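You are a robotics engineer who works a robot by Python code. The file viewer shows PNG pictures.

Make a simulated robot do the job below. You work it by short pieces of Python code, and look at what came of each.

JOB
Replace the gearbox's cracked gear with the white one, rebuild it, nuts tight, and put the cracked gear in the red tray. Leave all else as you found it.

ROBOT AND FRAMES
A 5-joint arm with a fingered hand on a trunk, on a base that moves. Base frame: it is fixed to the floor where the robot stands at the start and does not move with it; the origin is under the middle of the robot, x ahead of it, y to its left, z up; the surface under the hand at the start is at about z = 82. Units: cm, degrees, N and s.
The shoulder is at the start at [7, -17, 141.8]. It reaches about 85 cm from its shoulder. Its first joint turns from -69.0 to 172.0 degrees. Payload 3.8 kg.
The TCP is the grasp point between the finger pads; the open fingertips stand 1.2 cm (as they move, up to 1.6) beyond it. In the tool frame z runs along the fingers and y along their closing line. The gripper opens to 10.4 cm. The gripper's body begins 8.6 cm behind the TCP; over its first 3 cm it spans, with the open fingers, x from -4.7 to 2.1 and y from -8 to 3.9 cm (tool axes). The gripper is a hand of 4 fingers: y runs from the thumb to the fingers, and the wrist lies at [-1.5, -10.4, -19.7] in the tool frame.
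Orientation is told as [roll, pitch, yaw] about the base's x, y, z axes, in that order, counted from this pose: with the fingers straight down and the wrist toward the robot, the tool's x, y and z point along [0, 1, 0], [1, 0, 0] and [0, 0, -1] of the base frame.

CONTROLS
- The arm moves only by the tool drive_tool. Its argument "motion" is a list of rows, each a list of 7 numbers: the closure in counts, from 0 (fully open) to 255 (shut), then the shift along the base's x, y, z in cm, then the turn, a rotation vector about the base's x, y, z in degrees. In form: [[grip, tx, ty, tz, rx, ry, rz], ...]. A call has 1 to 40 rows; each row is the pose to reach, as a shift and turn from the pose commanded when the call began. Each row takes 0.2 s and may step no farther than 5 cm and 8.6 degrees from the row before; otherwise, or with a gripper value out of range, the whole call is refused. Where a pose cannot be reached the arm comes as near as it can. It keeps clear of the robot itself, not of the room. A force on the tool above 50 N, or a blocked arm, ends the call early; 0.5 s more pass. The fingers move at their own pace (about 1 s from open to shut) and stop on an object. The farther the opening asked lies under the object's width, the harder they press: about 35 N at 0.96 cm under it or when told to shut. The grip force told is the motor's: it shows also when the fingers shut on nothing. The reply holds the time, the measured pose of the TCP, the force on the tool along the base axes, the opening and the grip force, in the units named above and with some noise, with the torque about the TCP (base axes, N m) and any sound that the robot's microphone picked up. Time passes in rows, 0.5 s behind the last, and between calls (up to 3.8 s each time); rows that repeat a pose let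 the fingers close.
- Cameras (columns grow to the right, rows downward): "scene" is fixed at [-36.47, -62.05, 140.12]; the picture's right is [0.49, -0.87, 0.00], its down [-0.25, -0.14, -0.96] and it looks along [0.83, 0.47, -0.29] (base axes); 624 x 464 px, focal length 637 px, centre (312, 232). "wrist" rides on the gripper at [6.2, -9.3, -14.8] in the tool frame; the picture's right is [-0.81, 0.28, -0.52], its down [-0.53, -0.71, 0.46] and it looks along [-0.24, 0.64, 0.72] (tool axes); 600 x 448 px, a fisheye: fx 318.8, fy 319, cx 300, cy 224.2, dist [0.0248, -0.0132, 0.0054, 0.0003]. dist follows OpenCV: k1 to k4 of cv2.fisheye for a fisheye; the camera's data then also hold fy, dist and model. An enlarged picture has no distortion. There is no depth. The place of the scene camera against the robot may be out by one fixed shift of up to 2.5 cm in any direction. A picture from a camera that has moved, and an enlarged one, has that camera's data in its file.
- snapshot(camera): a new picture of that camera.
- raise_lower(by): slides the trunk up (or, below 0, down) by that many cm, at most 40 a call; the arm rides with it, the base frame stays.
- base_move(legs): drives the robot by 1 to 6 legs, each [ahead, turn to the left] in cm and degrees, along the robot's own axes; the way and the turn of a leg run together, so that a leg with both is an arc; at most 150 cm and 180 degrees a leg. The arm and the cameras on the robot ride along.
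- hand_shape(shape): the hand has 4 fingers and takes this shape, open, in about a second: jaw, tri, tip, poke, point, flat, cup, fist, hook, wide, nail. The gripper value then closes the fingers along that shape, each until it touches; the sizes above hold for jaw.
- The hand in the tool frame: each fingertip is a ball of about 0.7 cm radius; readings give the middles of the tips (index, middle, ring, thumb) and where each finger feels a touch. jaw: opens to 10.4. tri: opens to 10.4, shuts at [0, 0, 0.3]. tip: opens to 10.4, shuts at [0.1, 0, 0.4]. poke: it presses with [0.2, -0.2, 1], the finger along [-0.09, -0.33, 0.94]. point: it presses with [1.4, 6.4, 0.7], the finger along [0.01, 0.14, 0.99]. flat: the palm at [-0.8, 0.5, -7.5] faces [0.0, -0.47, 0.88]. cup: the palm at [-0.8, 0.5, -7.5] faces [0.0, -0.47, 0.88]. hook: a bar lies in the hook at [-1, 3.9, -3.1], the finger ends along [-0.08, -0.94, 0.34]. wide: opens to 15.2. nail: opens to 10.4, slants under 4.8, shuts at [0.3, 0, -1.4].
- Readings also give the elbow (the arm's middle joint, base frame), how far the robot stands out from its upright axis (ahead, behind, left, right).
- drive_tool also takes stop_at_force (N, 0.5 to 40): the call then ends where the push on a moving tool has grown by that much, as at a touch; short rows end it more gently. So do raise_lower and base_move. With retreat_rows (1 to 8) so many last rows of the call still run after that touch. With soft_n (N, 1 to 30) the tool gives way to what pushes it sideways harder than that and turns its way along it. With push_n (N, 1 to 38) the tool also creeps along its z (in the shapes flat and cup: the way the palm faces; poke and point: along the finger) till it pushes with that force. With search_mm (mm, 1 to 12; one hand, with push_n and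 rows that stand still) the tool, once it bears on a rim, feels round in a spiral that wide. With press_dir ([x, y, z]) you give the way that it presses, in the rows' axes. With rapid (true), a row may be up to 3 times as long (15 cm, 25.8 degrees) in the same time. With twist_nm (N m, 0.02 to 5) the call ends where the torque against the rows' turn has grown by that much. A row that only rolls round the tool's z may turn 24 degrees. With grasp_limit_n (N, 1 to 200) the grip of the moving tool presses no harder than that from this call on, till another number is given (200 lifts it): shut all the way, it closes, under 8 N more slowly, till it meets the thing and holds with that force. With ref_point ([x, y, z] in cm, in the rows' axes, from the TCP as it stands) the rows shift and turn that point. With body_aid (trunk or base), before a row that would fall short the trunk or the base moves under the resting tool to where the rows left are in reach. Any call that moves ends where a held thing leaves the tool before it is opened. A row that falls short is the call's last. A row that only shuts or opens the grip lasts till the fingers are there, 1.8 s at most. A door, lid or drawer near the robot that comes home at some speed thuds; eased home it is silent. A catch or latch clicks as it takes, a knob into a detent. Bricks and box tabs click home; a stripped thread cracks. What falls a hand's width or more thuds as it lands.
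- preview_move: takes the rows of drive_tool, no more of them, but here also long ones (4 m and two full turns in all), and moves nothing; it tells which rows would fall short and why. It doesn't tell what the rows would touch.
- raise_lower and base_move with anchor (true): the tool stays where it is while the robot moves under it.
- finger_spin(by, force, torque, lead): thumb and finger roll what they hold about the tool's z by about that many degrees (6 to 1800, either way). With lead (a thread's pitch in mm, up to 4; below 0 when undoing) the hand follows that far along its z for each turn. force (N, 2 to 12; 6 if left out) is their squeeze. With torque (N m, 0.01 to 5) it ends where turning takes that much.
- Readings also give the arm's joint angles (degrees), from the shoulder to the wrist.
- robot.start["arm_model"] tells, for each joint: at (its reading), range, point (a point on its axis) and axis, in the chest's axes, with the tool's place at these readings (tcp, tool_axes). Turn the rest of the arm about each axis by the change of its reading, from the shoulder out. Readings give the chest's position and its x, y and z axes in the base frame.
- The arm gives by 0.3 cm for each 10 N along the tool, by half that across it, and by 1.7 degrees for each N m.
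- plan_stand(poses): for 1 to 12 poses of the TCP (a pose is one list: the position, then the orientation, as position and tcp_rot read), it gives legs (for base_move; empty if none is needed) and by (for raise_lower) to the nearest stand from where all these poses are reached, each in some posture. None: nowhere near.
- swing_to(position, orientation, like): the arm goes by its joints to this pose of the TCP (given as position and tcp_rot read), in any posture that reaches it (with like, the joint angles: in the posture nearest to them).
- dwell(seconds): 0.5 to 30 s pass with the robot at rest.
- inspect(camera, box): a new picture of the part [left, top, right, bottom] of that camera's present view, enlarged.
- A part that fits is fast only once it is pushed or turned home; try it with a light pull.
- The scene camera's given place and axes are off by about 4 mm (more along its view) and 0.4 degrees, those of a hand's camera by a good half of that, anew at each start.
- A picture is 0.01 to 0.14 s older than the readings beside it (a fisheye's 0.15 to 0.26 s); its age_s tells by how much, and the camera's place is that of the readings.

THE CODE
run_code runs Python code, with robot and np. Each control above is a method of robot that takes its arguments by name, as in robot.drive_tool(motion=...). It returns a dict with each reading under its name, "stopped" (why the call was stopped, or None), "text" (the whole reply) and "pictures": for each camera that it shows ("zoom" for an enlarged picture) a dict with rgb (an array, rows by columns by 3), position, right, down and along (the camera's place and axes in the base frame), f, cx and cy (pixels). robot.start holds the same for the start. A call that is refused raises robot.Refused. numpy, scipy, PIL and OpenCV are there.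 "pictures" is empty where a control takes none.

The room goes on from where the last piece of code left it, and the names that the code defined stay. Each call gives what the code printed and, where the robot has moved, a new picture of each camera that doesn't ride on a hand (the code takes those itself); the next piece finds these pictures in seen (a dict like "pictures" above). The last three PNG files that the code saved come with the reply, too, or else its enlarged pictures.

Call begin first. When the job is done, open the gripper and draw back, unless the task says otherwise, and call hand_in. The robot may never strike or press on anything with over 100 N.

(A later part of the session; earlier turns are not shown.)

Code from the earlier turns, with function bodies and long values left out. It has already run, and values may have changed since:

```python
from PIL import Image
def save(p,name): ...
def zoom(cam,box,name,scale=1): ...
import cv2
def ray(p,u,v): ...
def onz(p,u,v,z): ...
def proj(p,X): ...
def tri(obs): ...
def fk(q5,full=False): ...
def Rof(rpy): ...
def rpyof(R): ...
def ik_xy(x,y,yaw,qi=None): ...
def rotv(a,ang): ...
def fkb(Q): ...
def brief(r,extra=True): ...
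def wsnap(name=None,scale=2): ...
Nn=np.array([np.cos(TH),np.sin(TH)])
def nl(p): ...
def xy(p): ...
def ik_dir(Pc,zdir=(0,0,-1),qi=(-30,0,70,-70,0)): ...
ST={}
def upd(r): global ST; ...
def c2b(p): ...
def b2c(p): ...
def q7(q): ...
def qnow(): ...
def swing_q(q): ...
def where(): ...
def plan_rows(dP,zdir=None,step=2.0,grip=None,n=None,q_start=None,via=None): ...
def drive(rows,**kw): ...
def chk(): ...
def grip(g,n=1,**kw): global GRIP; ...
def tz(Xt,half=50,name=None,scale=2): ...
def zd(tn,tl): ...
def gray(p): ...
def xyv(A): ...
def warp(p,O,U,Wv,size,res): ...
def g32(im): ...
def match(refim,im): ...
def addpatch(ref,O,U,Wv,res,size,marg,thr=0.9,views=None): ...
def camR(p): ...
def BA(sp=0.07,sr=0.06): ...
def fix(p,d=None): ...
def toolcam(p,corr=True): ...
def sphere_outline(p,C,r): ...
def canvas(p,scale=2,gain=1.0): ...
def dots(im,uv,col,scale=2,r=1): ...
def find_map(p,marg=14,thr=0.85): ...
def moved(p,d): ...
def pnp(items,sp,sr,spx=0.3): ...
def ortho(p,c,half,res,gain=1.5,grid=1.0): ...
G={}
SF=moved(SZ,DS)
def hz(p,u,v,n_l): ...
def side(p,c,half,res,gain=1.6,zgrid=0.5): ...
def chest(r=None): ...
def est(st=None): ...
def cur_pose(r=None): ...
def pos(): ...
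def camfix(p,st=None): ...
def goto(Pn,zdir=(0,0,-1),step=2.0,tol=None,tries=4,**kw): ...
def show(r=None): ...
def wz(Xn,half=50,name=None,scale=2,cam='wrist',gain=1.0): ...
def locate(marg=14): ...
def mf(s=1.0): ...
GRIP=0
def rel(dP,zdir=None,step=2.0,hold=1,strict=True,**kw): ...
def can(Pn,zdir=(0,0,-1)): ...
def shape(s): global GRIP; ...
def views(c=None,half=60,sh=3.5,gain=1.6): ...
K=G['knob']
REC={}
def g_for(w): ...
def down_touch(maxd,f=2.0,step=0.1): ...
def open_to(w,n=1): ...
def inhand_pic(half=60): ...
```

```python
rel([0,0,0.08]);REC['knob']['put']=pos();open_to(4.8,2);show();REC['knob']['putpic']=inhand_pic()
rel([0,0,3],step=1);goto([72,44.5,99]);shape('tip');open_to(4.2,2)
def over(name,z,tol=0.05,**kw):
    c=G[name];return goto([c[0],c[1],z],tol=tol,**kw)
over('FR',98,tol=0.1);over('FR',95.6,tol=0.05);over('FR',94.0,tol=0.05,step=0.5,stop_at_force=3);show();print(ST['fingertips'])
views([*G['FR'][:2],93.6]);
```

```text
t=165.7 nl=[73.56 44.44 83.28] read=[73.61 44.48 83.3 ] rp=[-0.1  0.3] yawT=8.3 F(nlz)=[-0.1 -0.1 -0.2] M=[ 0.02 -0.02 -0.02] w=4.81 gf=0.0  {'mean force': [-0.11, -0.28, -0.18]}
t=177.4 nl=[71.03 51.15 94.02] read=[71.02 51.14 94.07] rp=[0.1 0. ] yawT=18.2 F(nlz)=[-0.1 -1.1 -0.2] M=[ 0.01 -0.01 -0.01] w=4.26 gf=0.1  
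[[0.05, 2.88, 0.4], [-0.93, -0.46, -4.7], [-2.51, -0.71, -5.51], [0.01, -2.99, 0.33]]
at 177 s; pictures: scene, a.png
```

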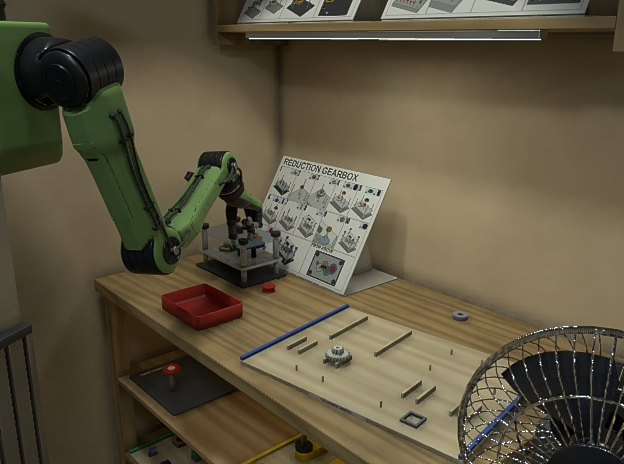

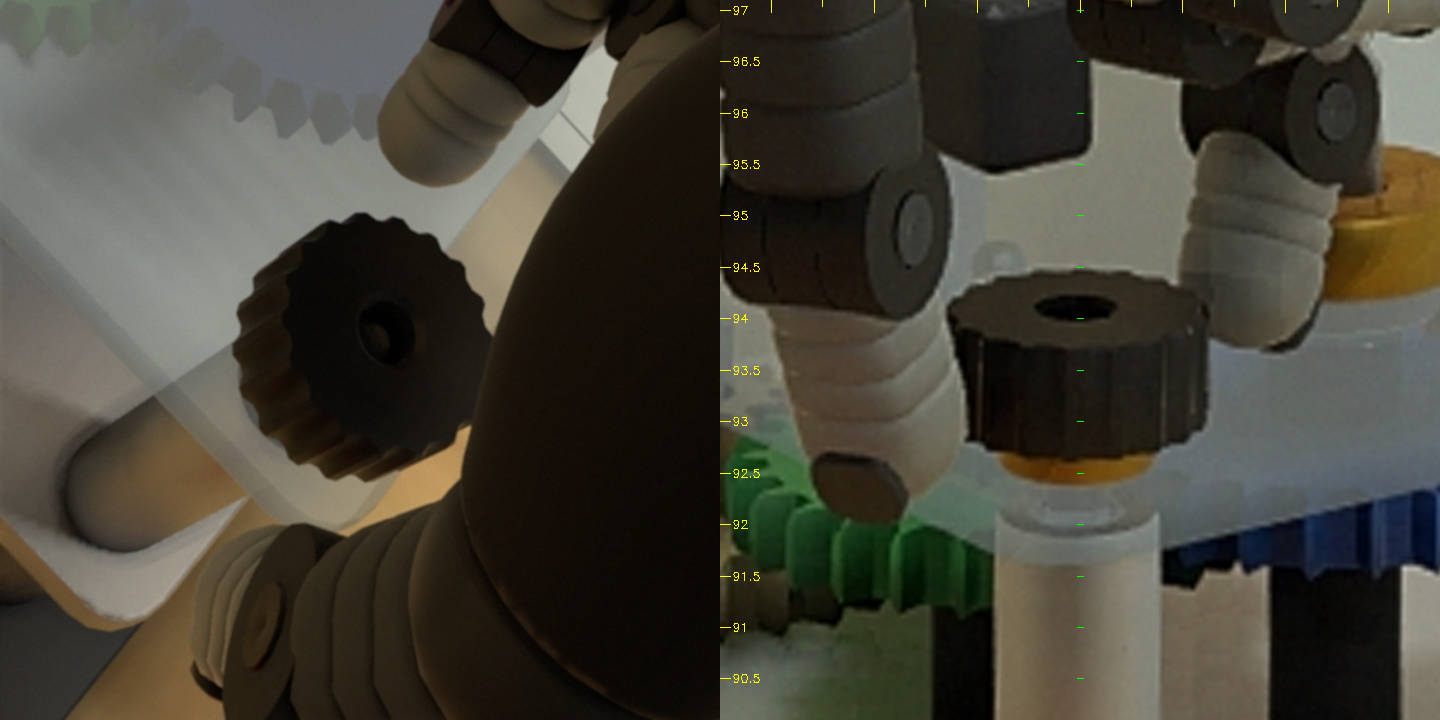

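```python
def sview(c,half=2.5,px=600,gain=1.8):
    s=wz(c,39,cam='scene');return cv2.resize(side(s,np.array(c,float),half,2*half/(px+.001),gain),(px,px))
c=[*G['FR'][:2],93.6]
s0=sview(c);w0=wz(c,50)
r=upd(robot.finger_spin(by=-180,lead=-1.0,force=8));print(r['text'])
show()
s1=sview(c);w1=wz(c,50)
Image.fromarray(np.vstack([np.hstack([s0,s1]),np.hstack([canvas(w0,1,2),canvas(w1,1,2)])])).save('a.png')
```

```text
time_s: 180.9
position: [84.02, 24.56, 94.06]
tcp_rot: [0.1, -0.1, -1.3]
force: [1.8, -0.4, 0.6]
mean force: [1.43, -0.31, -0.12]
ft_torque: [-0.01, -0.04, 0.01]
grip_width: 1.99
gripper_force: 8.3
shape: tip
fingertips: [[0.02, 1.78, 0.41], [-0.88, -0.15, -5.97], [-2.48, -0.43, -6.67], [-0.09, -1.93, 0.32]]
touch: [[-0.02, 1.25, 0.36], -, -, [-0.07, -1.31, 0.24]]
joint angles: [12.1, 6.1, 0.0, 106.8, 0.0, -82.3, 10.1]
elbow: [47.62, 18.91, 103.04]
trunk travel left (down, up): [-80.4, 13.6]
robot x, y, heading: [27.66, 36.88, 7.9]
stands out: [58.2, 27.2, 30.9, 30.9]
chest position: [28.07, 36.91, 135.11]
chest axes: [[0.9901, 0.1406, -0.0003], [-0.1406, 0.9901, 0.0002], [0.0003, -0.0002, 1.0]]
fingers rolled: 0.0
strokes: 0
stopped: the wrist has no room to roll
t=180.9 nl=[71.09 51.19 94.1 ] read=[71.05 51.14 94.06] rp=[ 0.1 -0.1] yawT=18.2 F(nlz)=[1.8 0.2 0.6] M=[ 0.   -0.04  0.01] w=1.99 gf=8.3 STOP: the wrist has no room to roll {'mean force': [1.43, -0.31, -0.12], 'touch': [[-0.02, 1.25, 0.36], None, None, [-0.07, -1.31, 0.24]], 'fingers rolled': 0.0, 'strokes': 0}
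at 181 s; pictures: scene, a.png
```

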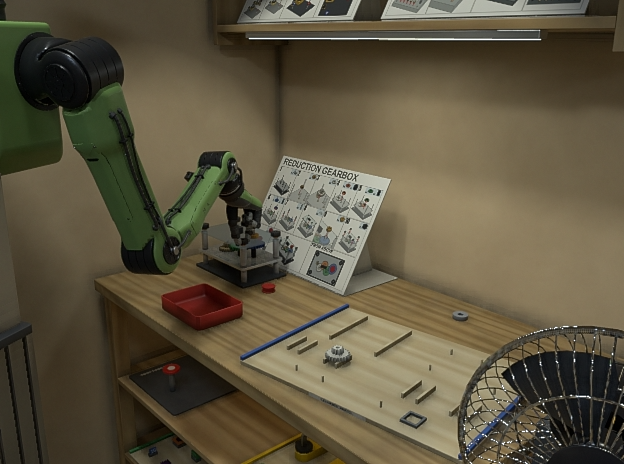

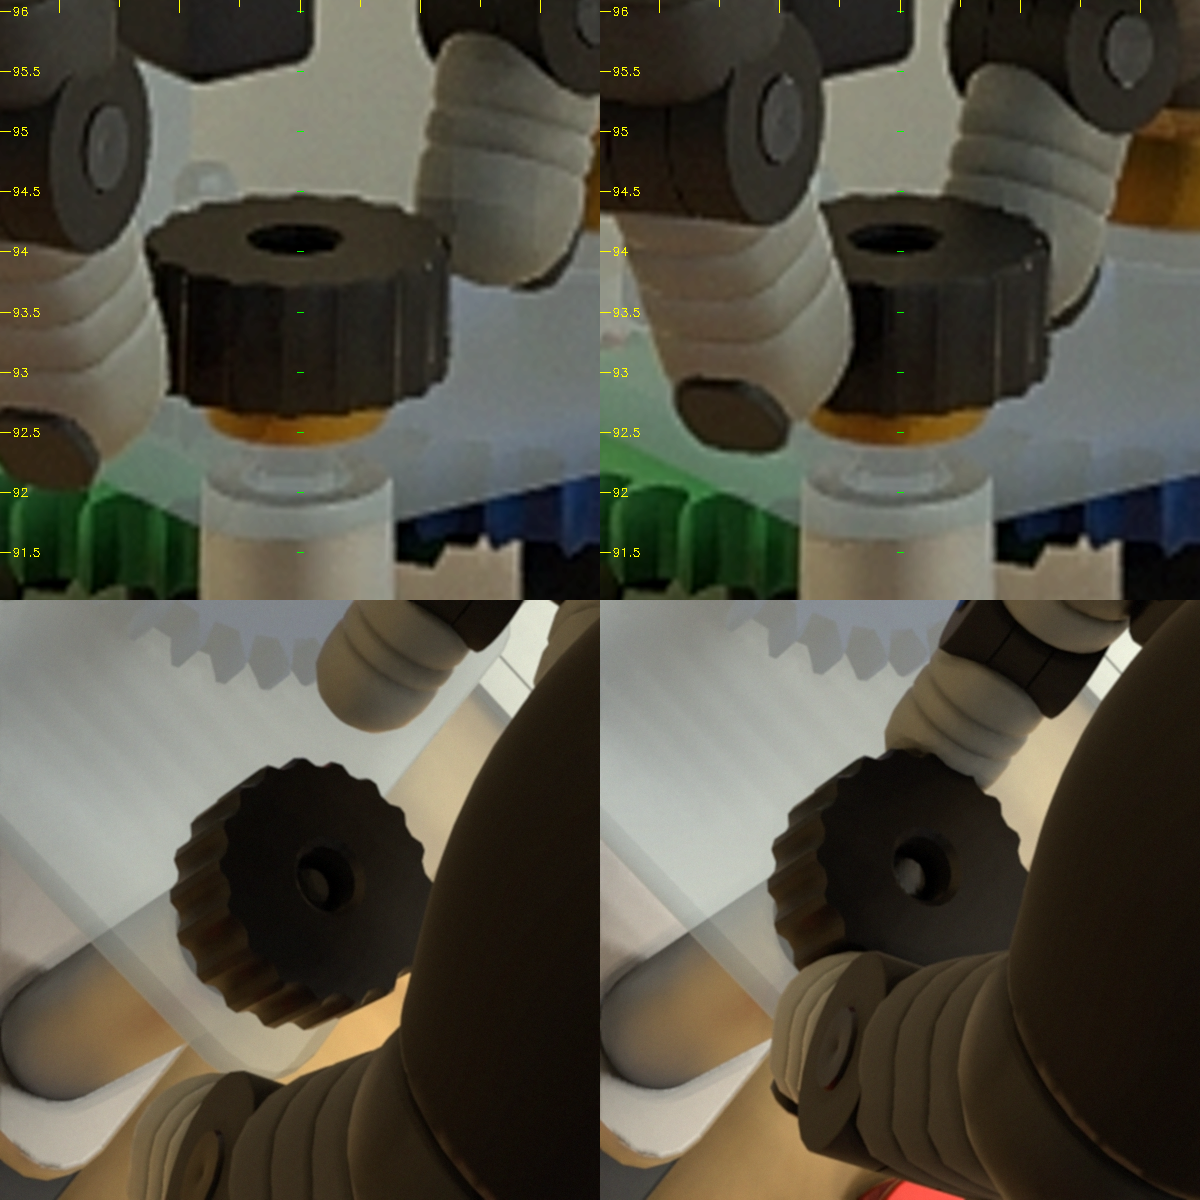

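```python
try:
    r=upd(robot.finger_spin(by=-60,force=8));print(r['text'])
except robot.Refused as ex: print('refused',ex)
s2=sview(c);w2=wz(c,50)
Image.fromarray(np.vstack([np.hstack([s1,s2]),np.hstack([canvas(w1,1,2),canvas(w2,1,2)])])).save('a.png')
```

```text
time_s: 185.9
position: [83.98, 24.59, 94.07]
tcp_rot: [-0.1, 0.4, -1.0]
force: [-0.3, 0.3, 0.6]
ft_torque: [-0.01, -0.04, 0.02]
grip_width: 2.98
gripper_force: 0.1
shape: tip
fingertips: [[0.4, 2.21, 0.47], [-0.84, -0.15, -5.16], [-2.49, -0.51, -6.04], [-0.3, -2.31, 0.27]]
joint angles: [12.3, 6.0, 0.0, 106.6, 0.0, -82.8, 9.7]
elbow: [47.75, 19.11, 102.72]
trunk travel left (down, up): [-80.4, 13.6]
robot x, y, heading: [27.66, 36.88, 7.9]
stands out: [58.6, 27.2, 30.9, 30.9]
chest position: [28.04, 36.92, 135.11]
chest axes: [[0.9901, 0.1405, 0.0], [-0.1405, 0.9901, 0.0002], [0.0001, -0.0002, 1.0]]
fingers rolled: -37.0
strokes: 2
stopped: it turns too hard, or the strokes slip, at about 0.17 N m
at 186 s; pictures: scene, a.png
```

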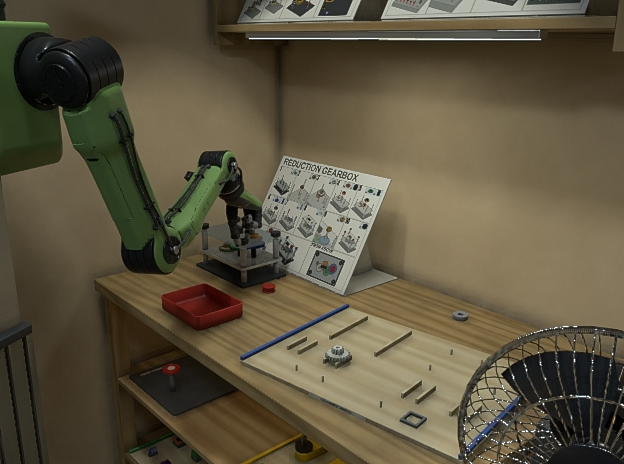

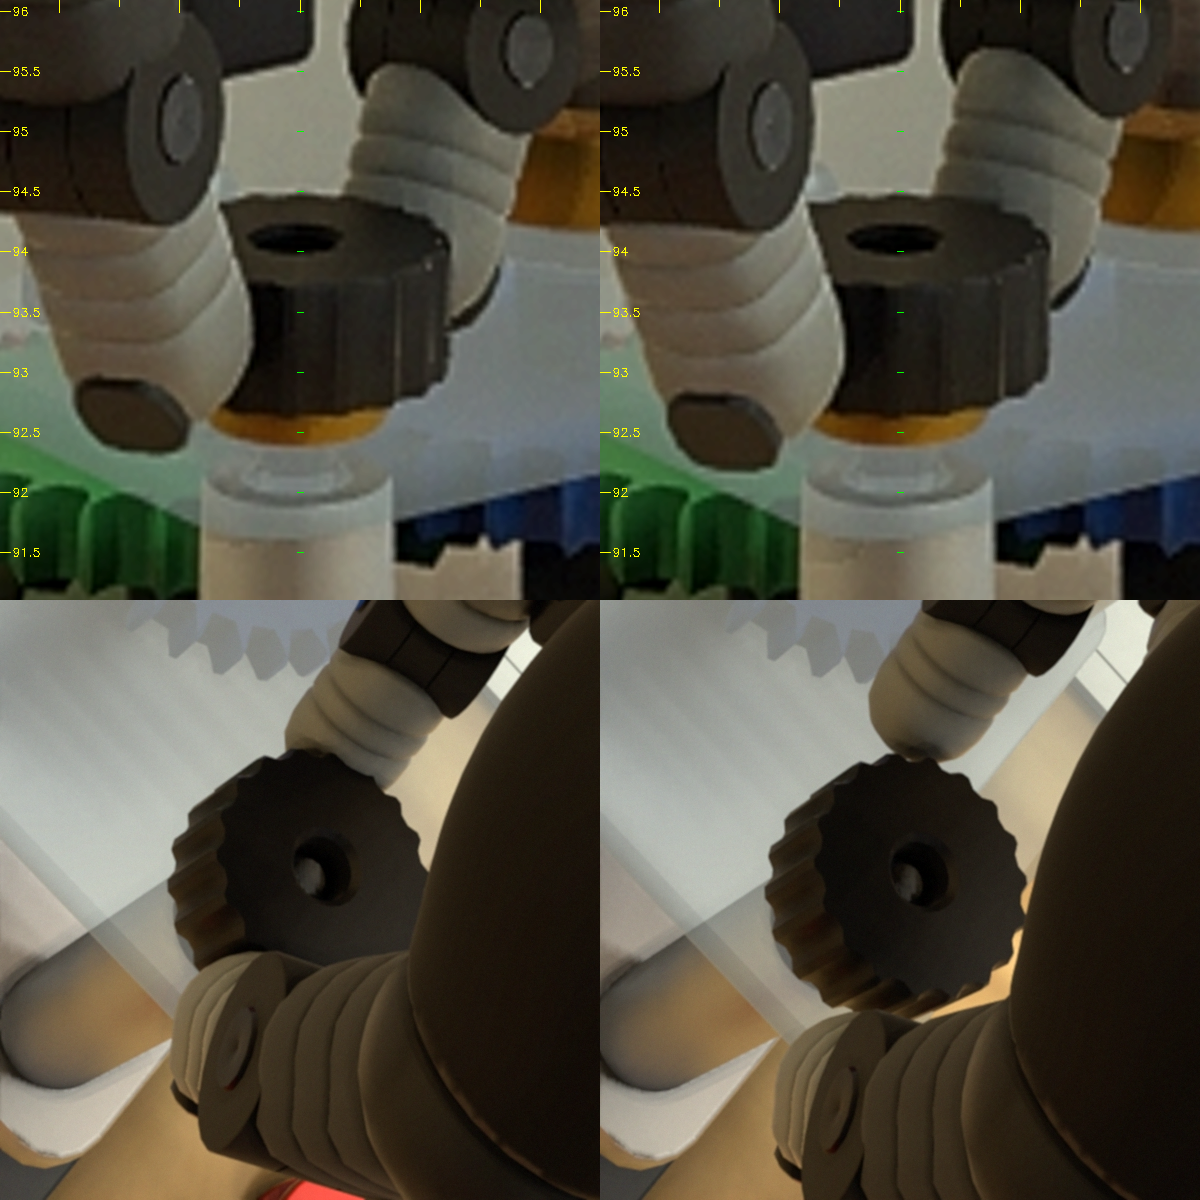

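```python
def nut_phase(w,c,z):
    """knurl phase (deg, ccw from above) from the rim seen at height z"""
    im=warp(w,[c[0],c[1],z],[0,-1,0],[-1,0,0],300,0.012)
    return im
r=upd(robot.finger_spin(by=-60,force=12));show()
s3=sview(c);w3=wz(c,50)
Image.fromarray(np.clip(np.hstack([nut_phase(w,c,94.1) for w in (w0,w1,w2,w3)])*3.,0,255).astype(np.uint8)).save('a.png')
```

```text
t=195.1 nl=[71.01 51.2  94.03] read=[71.   51.14 94.07] rp=[-0.1  0.4] yawT=18.4 F(nlz)=[-0.2 -0.1 -1.1] M=[-0.   -0.02  0.01] w=2.81 gf=0.0  {'mean force': [-0.22, 0.52, 0.07], 'fingers rolled': -58.0, 'strokes': 3}
at 195 s; pictures: scene, a.png
```

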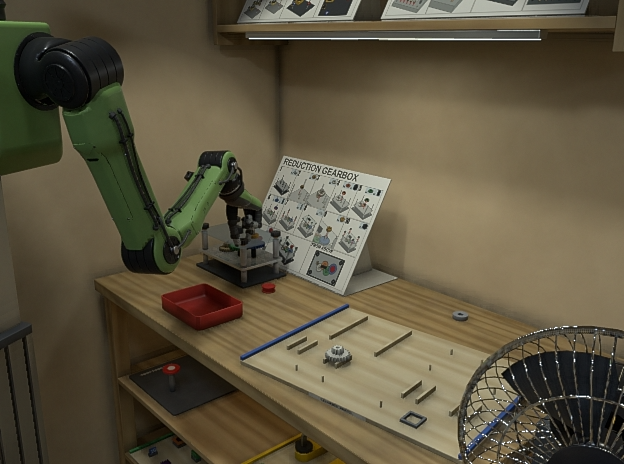

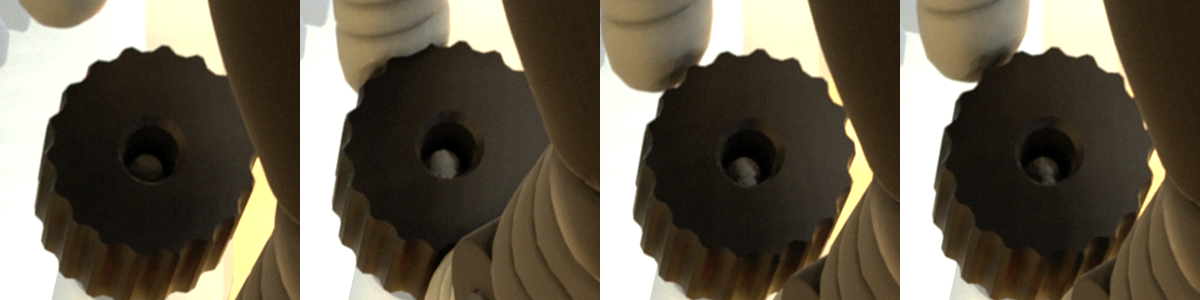

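```python
T=[s0];U=[]
for i in range(2):
    r=upd(robot.finger_spin(by=-360,force=7));show()
    T.append(sview(c));U.append(wz(c,50))
Image.fromarray(np.hstack(T)).save('a.png')
```

```text
t=219.4 nl=[71.01 51.2  94.03] read=[70.99 51.15 94.06] rp=[-0.1  0.4] yawT=18.4 F(nlz)=[-1.   0.6  0. ] M=[-0.02  0.    0.  ] w=3.16 gf=0.1  {'mean force': [0.24, 0.09, 0.16], 'fingers rolled': -359.0, 'strokes': 11}
t=244.2 nl=[71.01 51.2  94.03] read=[70.99 51.16 94.06] rp=[-0.1  0.4] yawT=18.4 F(nlz)=[ 0.5  0.2 -0.1] M=[-0.04 -0.01 -0.02] w=2.97 gf=0.1  {'mean force': [0.56, -0.13, 0.14], 'fingers rolled': -358.0, 'strokes': 11}
at 244 s; pictures: scene, a.png
```

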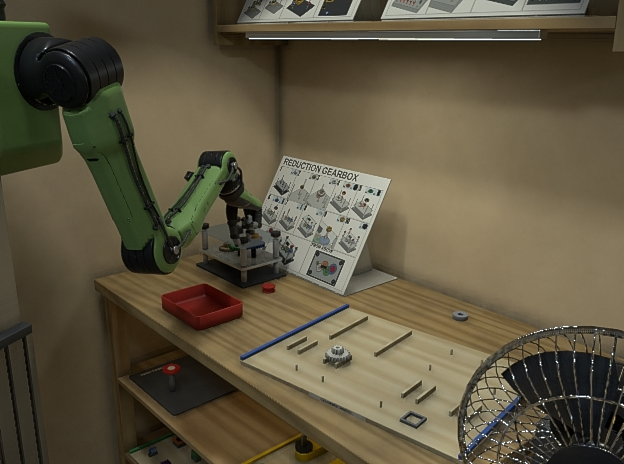

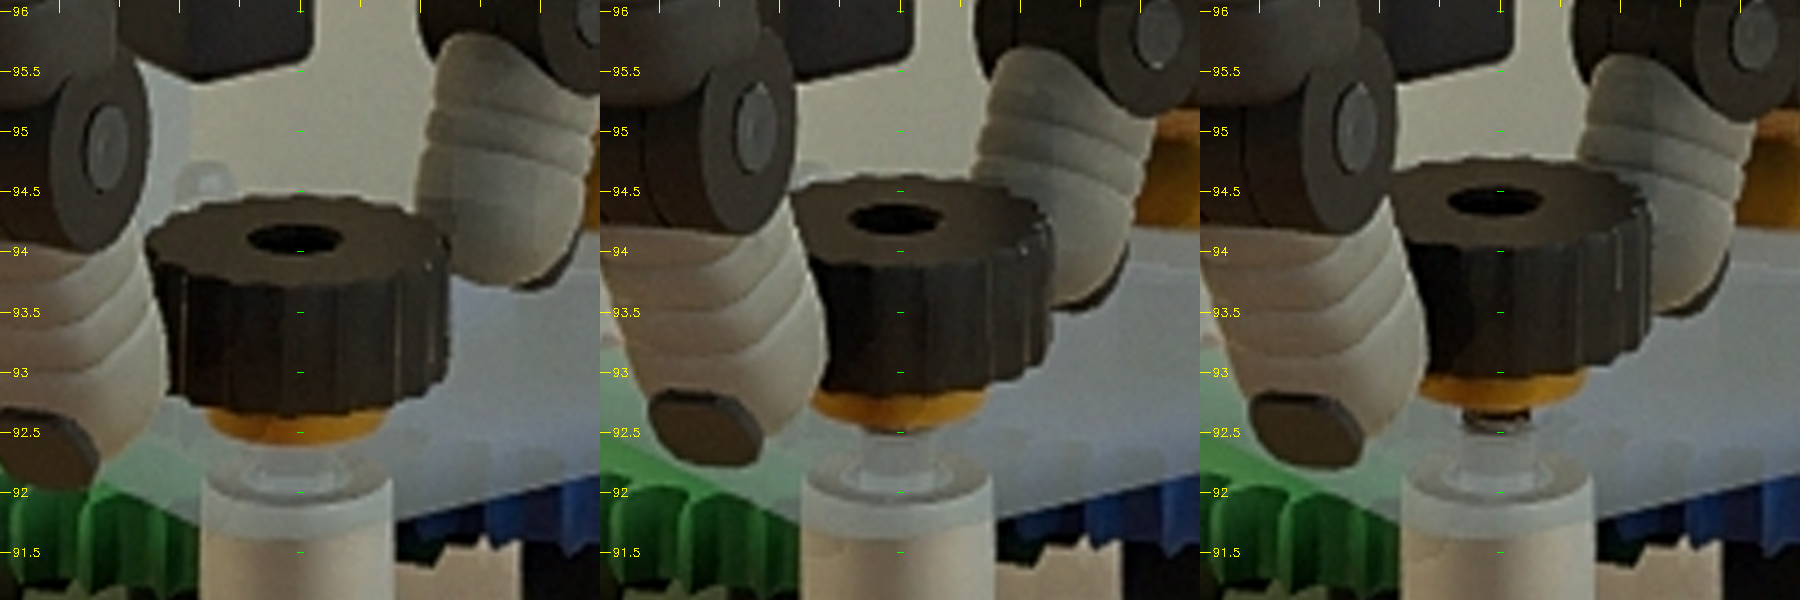

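```python
def sraw(c,half=2.5,res=0.0125):
    s=wz(c,39,cam='scene');o=nl(s['position']);d=np.array(c[:2])-o[:2];d/=np.linalg.norm(d)
    return warp(s,c,[d[1],-d[0],0],[0,0,-1],int(round(2*half/res)),res)
o_=nl(SF['position']);NT={}
for k in ('FL','BL','FR','BR'):
    d=G[k][:2]-o_[:2];d/=np.linalg.norm(d);NT[k]=warp(SF,[*G[k][:2],94.1],[d[1],-d[0],0],[0,0,-1],(90,40),0.0125)
def nut_h(k):
    im=sraw([*G[k][:2],94.7],2.5)[200-110:200+110,200-75:200+75]
    d,s=match(NT[k],im)
    return (None,None,0) if d is None else (round(94.7-d[1]*0.0125-94.1,3),round(d[0]*0.0125,3),round(s,2))
def sync_grip():
    global GRIP
    GRIP=g_for(ST['grip_width'])
print(nut_h('FR'))
T=[]
for i in range(3):
    h=nut_h('FR')[0];GRIP=g_for(3.3)
    over('FR',94.0+h+0.05,tol=0.06)
    r=upd(robot.finger_spin(by=-360,force=6));show();print(nut_h('FR'));T.append(sview([*G['FR'][:2],94]))
    if nut_h('FR')[0]-h<0.1: break
Image.fromarray(np.hstack(T)).save('a.png')
```

```text
(np.float32(0.327), np.float32(-0.019), 0.83)
t=267.7 nl=[71.03 51.17 94.39] read=[71.09 51.04 94.51] rp=[ 0.  -0.1] yawT=18.2 F(nlz)=[0.4 0.3 0.9] M=[ 0.01 -0.01 -0.02] w=3.22 gf=0.2  {'mean force': [1.28, -0.12, 0.08], 'fingers rolled': -358.0, 'strokes': 10}
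(np.float32(0.397), np.float32(-0.037), 0.8)
at 268 s; pictures: scene, a.png
```

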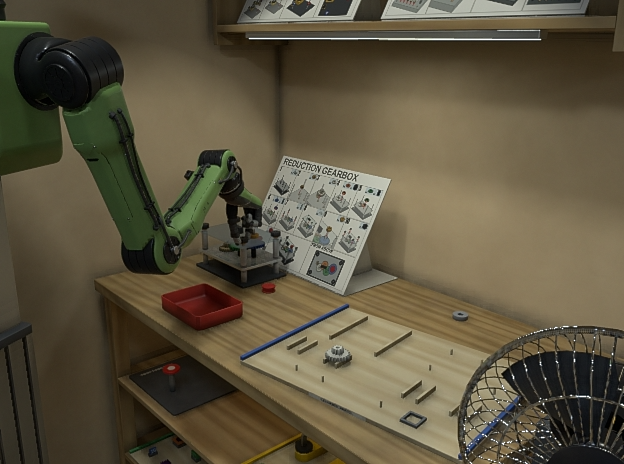

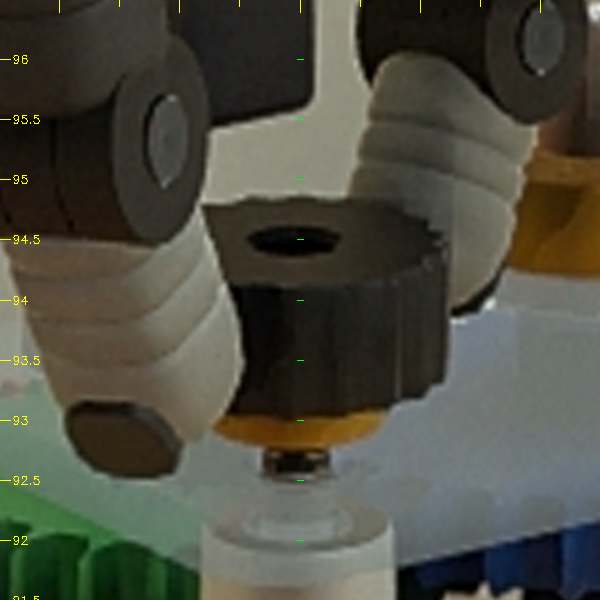

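```python
shape('tip');open_to(3.8,2);print(ST['fingertips'])
over('FR',94.42,tol=0.05)
r=grip(255,1,grasp_limit_n=8);show();print(mf(0.6),ST['fingertips'])
REC['FR']=dict(p=pos(),w=inhand_pic(50))
r=rel([0,0,0.4],step=0.1,hold=0,stop_at_force=3);show();print(mf(0.6),nut_h('FR'))
views([*G['FR'][:2],94]);
```

```text
[[-0.05, 2.6, 0.4], [-0.89, -0.38, -4.65], [-2.54, -0.68, -5.53], [0.0, -2.77, 0.26]]
t=272.6 nl=[71.03 51.17 94.39] read=[71.11 51.06 94.51] rp=[ 0.  -0.1] yawT=18.2 F(nlz)=[-0.4 -0.3 -0.7] M=[ 0.02 -0.02 -0.01] w=2.24 gf=7.6  {'mean force': [0.5, 0.09, 0.21], 'touch': [[-0.06, 1.31, 0.39], None, None, [0.12, -1.29, 0.27]]}
[1.042 0.082 0.01 ] [[-0.01, 1.79, 0.39], [-0.86, -0.33, -5.76], [-2.46, -0.49, -6.39], [-0.02, -1.92, 0.28]]
t=274.2 nl=[71.12 51.15 94.89] read=[71.1  51.17 94.89] rp=[-0.1 -0.2] yawT=18.3 F(nlz)=[ 0.5  0.4 -0.8] M=[ 0.01  0.   -0.01] w=2.23 gf=8.4  {'touch': [[0.02, 1.19, 0.36], None, None, [0.16, -1.33, 0.24]]}
[ 0.508 -0.086 -0.07 ] (np.float32(0.863), np.float32(0.008), 0.77)
at 275 s; pictures: scene, a.png
```

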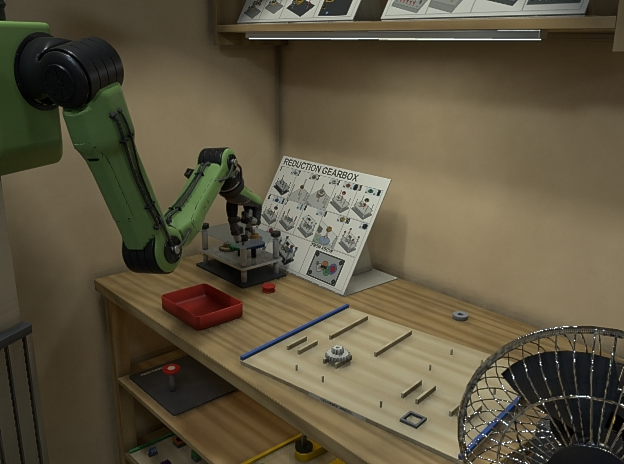

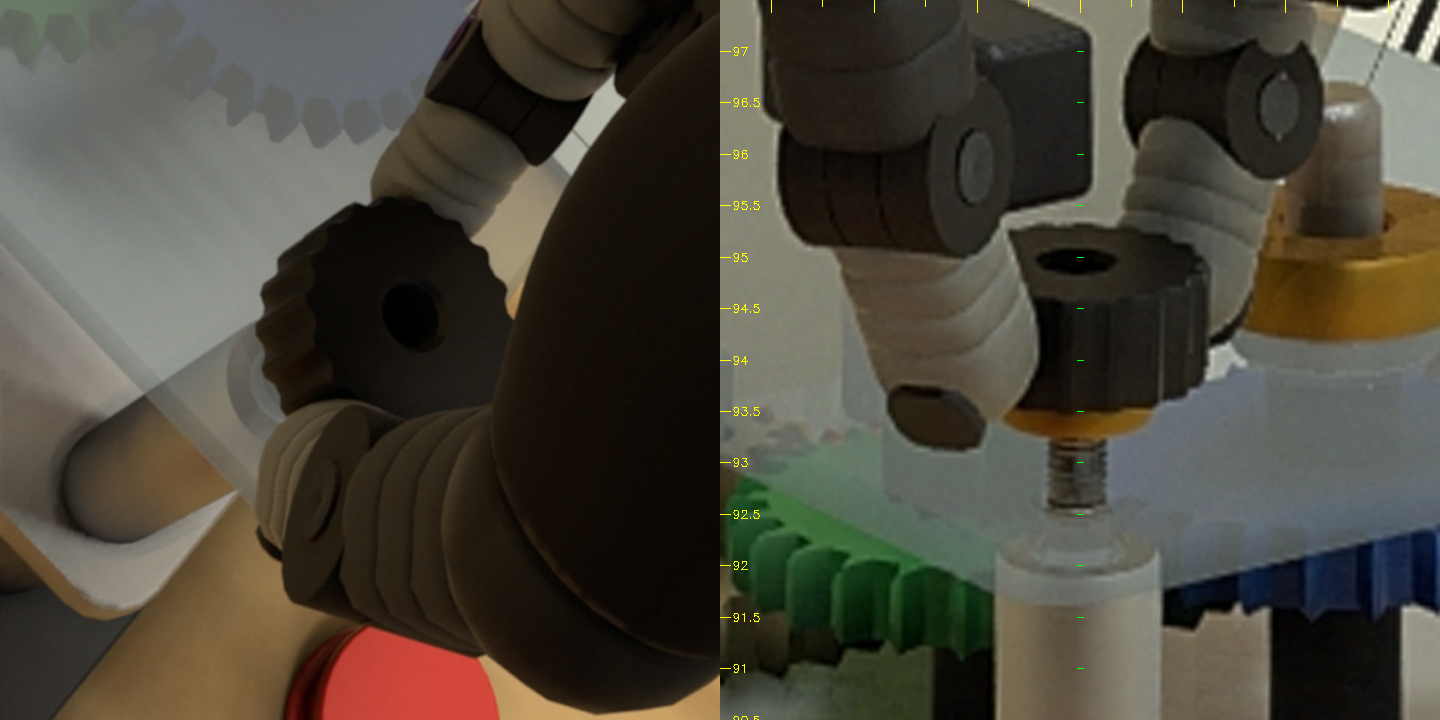

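```python
def put(name,n_,l_,ztouch,wopen,ztr=98.5,f=1.5,zlift=None):
    p=pos()
    if p[2]<ztr: goto([p[0],p[1],ztr])
    goto([n_,l_,ztr],step=2.5);goto([n_,l_,ztouch+0.7],tol=0.1)
    r=down_touch(1.3,f);show()
    if not r.get('stopped'): raise RuntimeError('no touch')
    REC[name]['put']=pos();REC[name]['putheld']=inhand_pic(50)
    open_to(wopen,2);REC[name]['putpic']=inhand_pic(50)
    rel([0,0,2.0],step=0.7);p=pos();goto([p[0],p[1],zlift or ztr])
rel([0,0,1.0],step=0.25);REC['FR']['held']=inhand_pic(50)
T=[sview([*G['FR'][:2],94])]
put('FR',66.5,34,83.4,3.8)
T+=[canvas(REC['FR'][k],1,2) for k in ('held','putpic')]
Image.fromarray(np.hstack(T)).save('a.png')
```

```text
t=283.9 nl=[66.5  33.95 83.35] read=[66.52 33.95 83.39] rp=[-0.3  0.1] yawT=-3.7 F(nlz)=[-0.5 -0.1  1.1] M=[ 0.02  0.01 -0.02] w=2.11 gf=8.1 STOP: stopped in row 10: the force on the tool changed by as much as was asked; the commanded pose now lies on the row's line, as far along as the tool got {'touch': [[-0.04, 1.2, 0.41], None, None, [0.13, -1.41, 0.22]], 'stopped in row 10': "the force on the tool changed by as much as was asked; the commanded pose now lies on the row's line, as far along as the tool got"}
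at 288 s; pictures: scene, a.png
```

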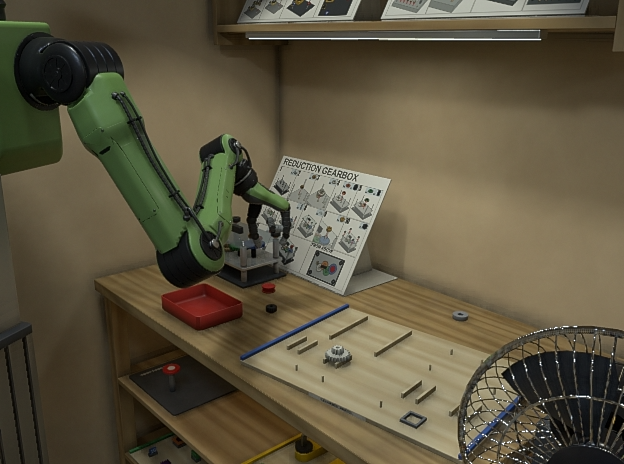

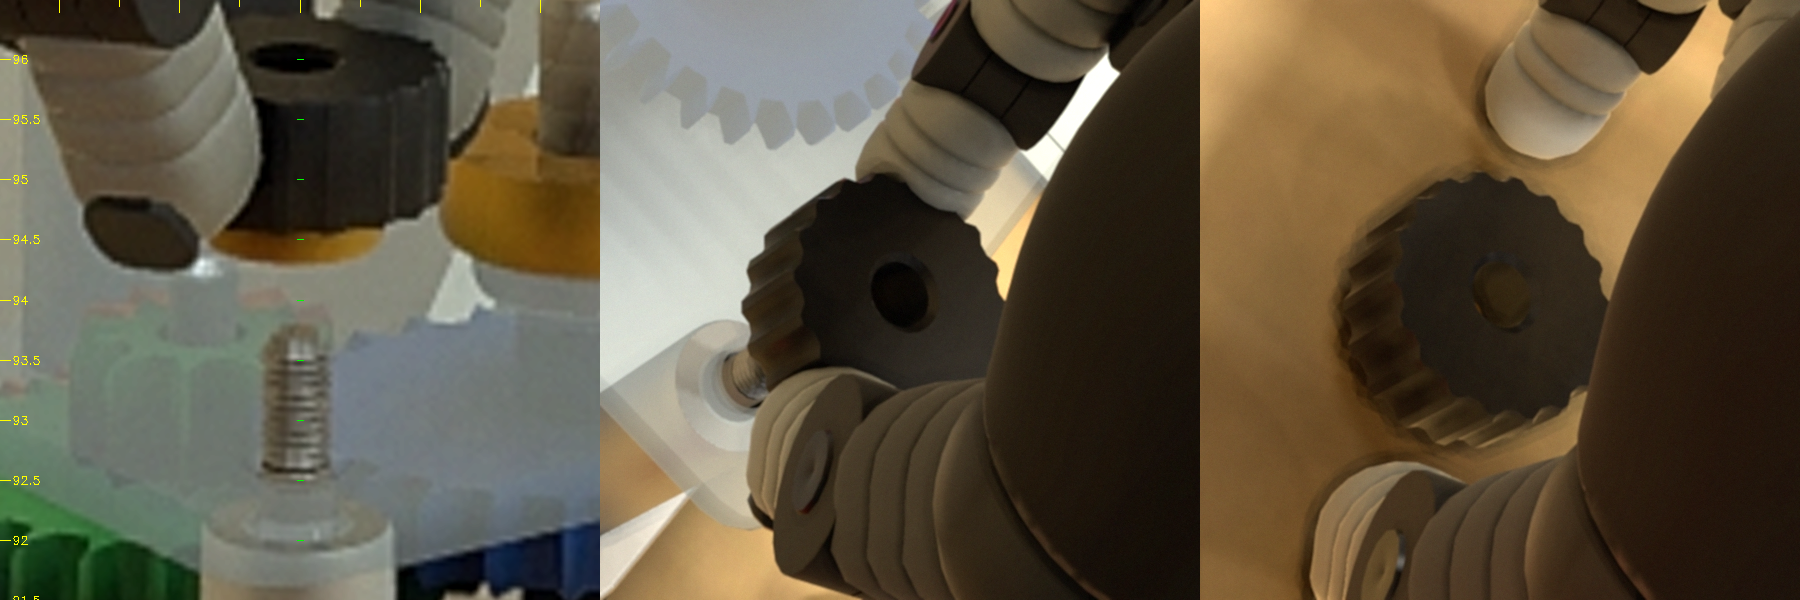

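```python
def ring_phase(w,c,z,r0,r1,k,a0,a1,chan=None):
    """phase in degrees (ccw from above, from +n) of the k-fold pattern's bright maxima"""
    a=np.radians(np.linspace(a0,a1,400));rr=np.linspace(r0,r1,8)
    X=np.stack([c[0]+rr[:,None]*np.cos(a),c[1]+rr[:,None]*np.sin(a),np.full((8,400),z)],-1).reshape(-1,3)
    uv=(proj(w,xyv(X))-0.5).reshape(8,400,2).astype(np.float32)
    g=g32(np.asarray(w['rgb']).astype(np.uint8)) if chan is None else chan
    s=np.log(cv2.remap(g,uv[...,0],uv[...,1],cv2.INTER_LINEAR).mean(0)+5)
    s=s-np.polyval(np.polyfit(a,s,3),a);zc=(s*np.hanning(400)*np.exp(1j*k*a)).sum()/np.hanning(400).sum()
    return (np.degrees(np.angle(zc))/k)%(360/k),abs(zc)
for w in (w0,w1,w2,w3): print([np.round(ring_phase(w,G['FR'],94.1,1.17,1.3,k,35,100),3) for k in (16,18,20)])
def kphase(k,h=0):
    w=wz([*G[k][:2],93.6+h],50);y=rpyof(est()[1])[2]+19.45
    return np.round(ring_phase(w,G[k],94.1+h,1.17,1.3,18,y+15,y+80),2),w
open_to(4.2,2);over('BR',98.5,tol=0.1,step=2.5);over('BR',95.6);over('BR',94.0,step=0.5,stop_at_force=3);show()
T=[]
p,w=kphase('BR');print(p);T.append(ortho(w,[*G['BR'][:2],94.1],1.8,0.012,3,0))
for tq in (0.05,0.09,0.13,0.17):
    r=upd(robot.finger_spin(by=-12,force=12,torque=tq));show()
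    p,w=kphase('BR');print(tq,p);T.append(ortho(w,[*G['BR'][:2],94.1],1.8,0.012,3,0))
Image.fromarray(np.hstack(T)).save('a.png')
```

```text
[array([20.441,  0.14 ]), array([5.352, 0.135]), array([11.327,  0.114])]
[array([18.35 ,  0.251]), array([3.45 , 0.238]), array([9.619, 0.211])]
[array([21.988,  0.144]), array([7.093, 0.106]), array([13.391,  0.067])]
[array([4.843, 0.18 ]), array([11.555,  0.187]), array([16.89,  0.17])]
t=294.7 nl=[80.95 51.21 93.98] read=[80.94 51.12 93.87] rp=[-0.1  0.3] yawT=12.2 F(nlz)=[0.  0.2 0.5] M=[-0.    0.03  0.01] w=4.34 gf=0.0  
[3.24 0.22]
t=300.6 nl=[81.02 51.11 94.01] read=[80.98 51.03 93.99] rp=[-0.2  0.3] yawT=12.1 F(nlz)=[ 0.2 -0.   0. ] M=[-0.01 -0.    0.01] w=3.18 gf=0.1 STOP: the twist at the wrist rose to the torque asked for {'mean force': [0.63, -0.33, 0.14], 'fingers rolled': -4.0, 'strokes': 1}
0.05 [2.94 0.28]
t=307.9 nl=[81.02 51.11 94.01] read=[80.98 51.03 93.99] rp=[-0.2  0.3] yawT=12.1 F(nlz)=[-0.4 -0.3  0.7] M=[-0.03 -0.02 -0.01] w=2.76 gf=0.1  {'mean force': [0.17, -0.4, 0.25], 'fingers rolled': -10.0, 'strokes': 2}
0.09 [3.8  0.27]
t=346.4 nl=[80.96 50.49 94.01] read=[80.97 50.38 93.97] rp=[1.  0.6] yawT=9.3 F(nlz)=[ 0.4 -0.9  0.1] M=[ 0.01 -0.01 -0.01] w=4.32 gf=0.0 STOP: it turns too hard, or the strokes slip, at about 0.04 N m {'fingers rolled': -8.0, 'strokes': 2}
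0.13 [10.88  0.28]
t=356.5 nl=[81.02 50.39 93.98] read=[80.99 50.39 94.12] rp=[0.9 0.5] yawT=9.2 F(nlz)=[-0.8  0.2 -0.4] M=[-0.03 -0.05  0.  ] w=2.77 gf=0.0  {'mean force': [0.55, -0.27, 0.22], 'fingers rolled': -12.0, 'strokes': 3}
0.17 [10.67  0.17]
at 357 s; pictures: scene, a.png
```

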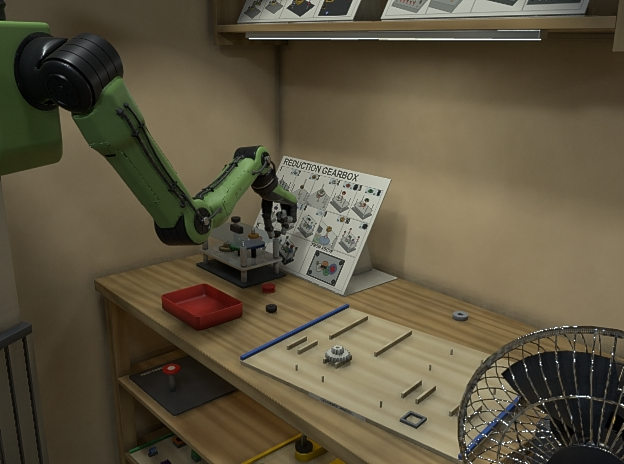

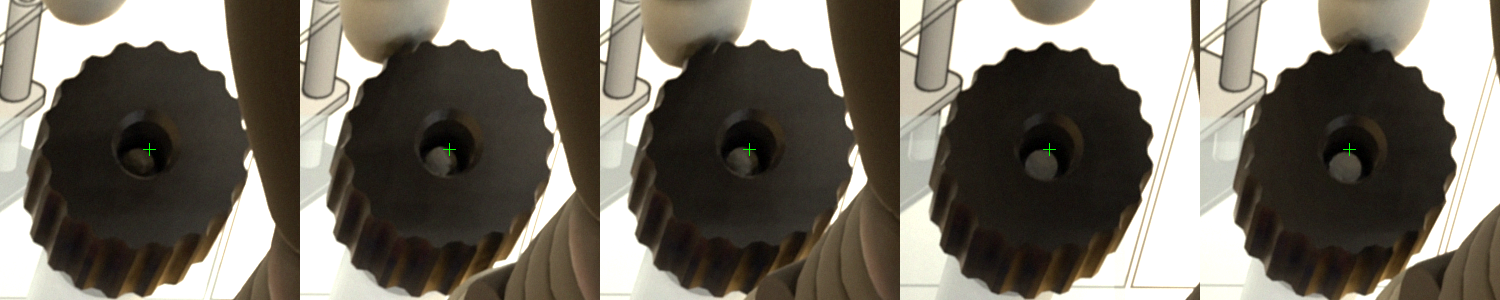

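```python
def spin(by,force):
    r=upd(robot.finger_spin(by=by,force=force));sync_grip()
    print('   spin',by,force,'->',r.get('fingers rolled'),r.get('strokes'),r.get('stopped'),r.get('heard',''),'pos',pos().round(2),'w',r['grip_width']);return r
def reset_tip(w=3.8):
    shape('tip');open_to(w,2)
def undo(k):
    r=spin(-70,12)
    h=nut_h(k);print(h)
    for i in range(5):
        h0=h[0] or 0
        if h0>0.05: open_to(3.5,1);over(k,94.0+h0+0.03,tol=0.06)
        r=spin(-360 if h0<0.27 else -270,7);h=nut_h(k);print(h)
        if r.get('stopped'): return False
        if h0>0.2 and (h[0]>0.385 or h[0]-h0<0.04): return True
    return False
def lift_nut(k):
    open_to(3.8,2);over(k,94.42,tol=0.05)
    r=grip(255,1,grasp_limit_n=8);show()
    REC[k]=dict(p=pos(),w=inhand_pic(50))
    r=rel([0,0,0.4],step=0.1,hold=0,stop_at_force=3);f=mf(0.6);h=nut_h(k);print(f,h)
    if r.get('stopped') or f[2]<-1.5: return False
    rel([0,0,1.0],step=0.25);REC[k]['held']=inhand_pic(50);return True
sync_grip();open_to(4.2,2);over('BR',94.0,tol=0.05);show()
ok=undo('BR');print(ok)
views([*G['BR'][:2],94]);
```

```text
t=359.1 nl=[80.95 51.2  93.98] read=[80.93 51.25 93.91] rp=[-0.2  0.3] yawT=12.3 F(nlz)=[-0.  -0.2 -1.2] M=[-0.    0.01 -0.02] w=4.23 gf=0.1  
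   spin -70 12 -> -69.0 4 None  pos [80.95 51.2  93.98] w 2.87
(np.float32(0.057), np.float32(-0.002), 0.57)
   spin -360 7 -> -359.0 11 None  pos [80.95 51.25 94.09] w 3.22
(np.float32(0.227), np.float32(-0.052), 0.57)
   spin -360 7 -> -358.0 11 None  pos [80.97 51.27 94.21] w 3.26
(np.float32(0.366), np.float32(-0.034), 0.57)
   spin -270 7 -> -270.0 8 None  pos [80.95 51.15 94.38] w 3.15
(np.float32(0.411), np.float32(-0.009), 0.61)
True
at 444 s; pictures: scene, a.png
```

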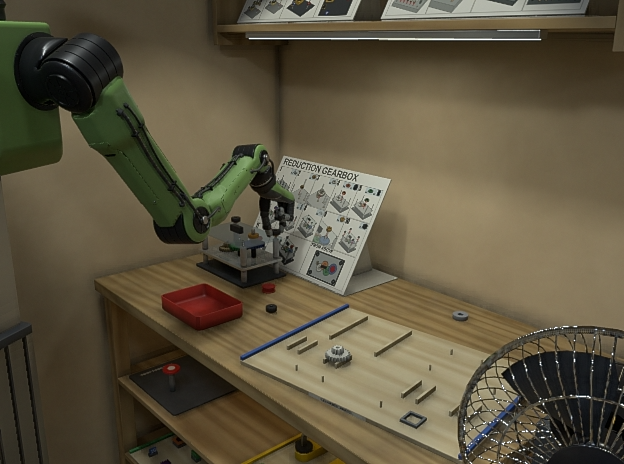

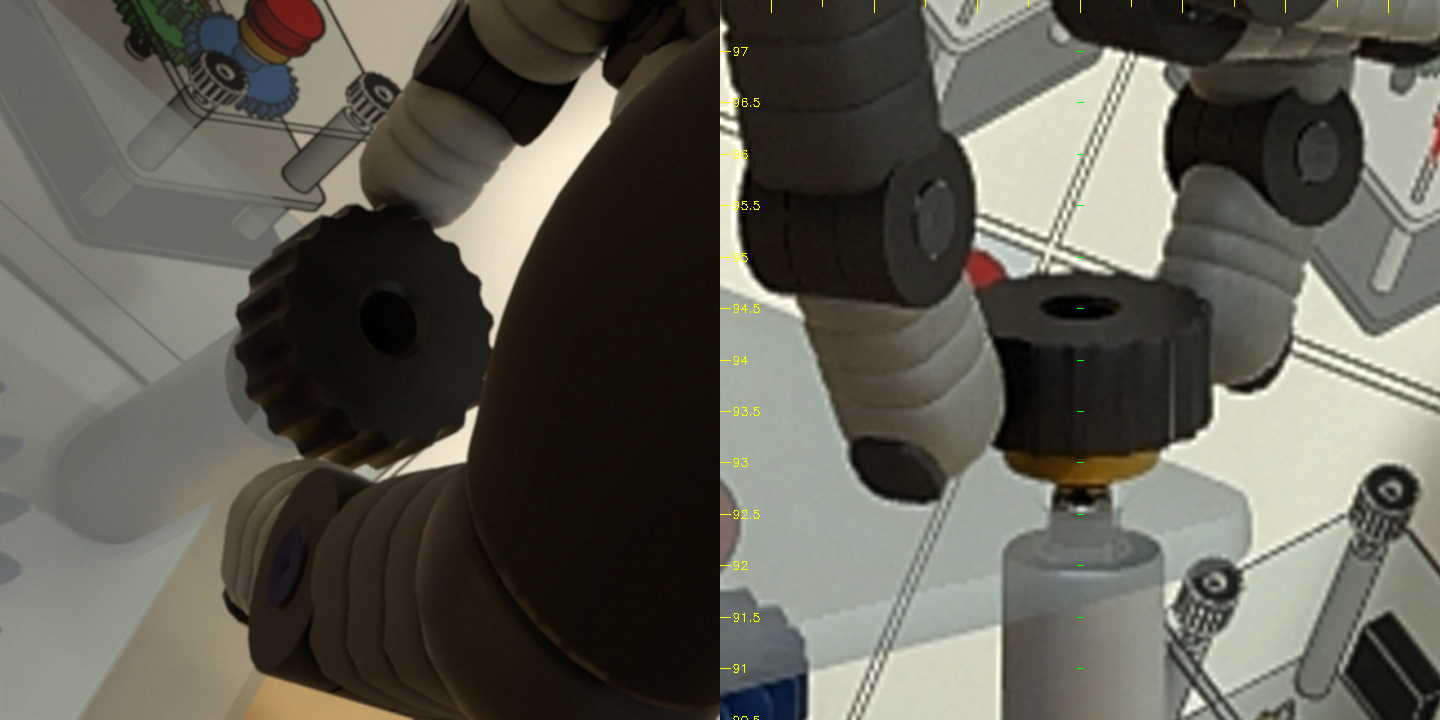

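```python
if lift_nut('BR'):
    put('BR',66.5,38,83.4,3.8)
    open_to(4.2,1);over('BL',98.5,tol=0.1,step=2.5);over('BL',95.6);over('BL',94.0,step=0.5,stop_at_force=3);show()
    print(nut_h('BL'))
    views([*G['BL'][:2],94]);
```

```text
t=449.2 nl=[81.03 51.18 94.46] read=[81.06 51.2  94.56] rp=[-0.2 -0.2] yawT=12.4 F(nlz)=[1.4 0.3 0. ] M=[ 0.04 -0.03  0.01] w=2.32 gf=7.9  {'mean force': [0.29, 0.23, 0.11], 'touch': [[0.01, 1.27, 0.41], None, None, [0.06, -1.34, 0.18]]}
[-0.188  0.623 -0.37 ] (np.float32(0.82), np.float32(0.082), 0.68)
t=462.3 nl=[66.44 37.99 83.44] read=[66.31 38.07 83.52] rp=[-0.  -0.1] yawT=3.0 F(nlz)=[0.2 0.6 1. ] M=[-0.02 -0.01  0.02] w=2.06 gf=7.5 STOP: stopped in row 9: the force on the tool changed by as much as was asked; the commanded pose now lies on the row's line, as far along as the tool got {'touch': [[-0.09, 1.33, 0.36], None, None, [-0.13, -1.27, 0.33]], 'stopped in row 9': "the force on the tool changed by as much as was asked; the commanded pose now lies on the row's line, as far along as the tool got"}
t=477.6 nl=[80.82 68.82 93.99] read=[80.9  68.85 94.13] rp=[0.  0.2] yawT=36.3 F(nlz)=[-0.4  0.2  0.1] M=[0.   0.   0.01] w=4.34 gf=0.1  
(np.float32(0.013), np.float32(0.063), 0.63)
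at 478 s; pictures: scene, a.png
```

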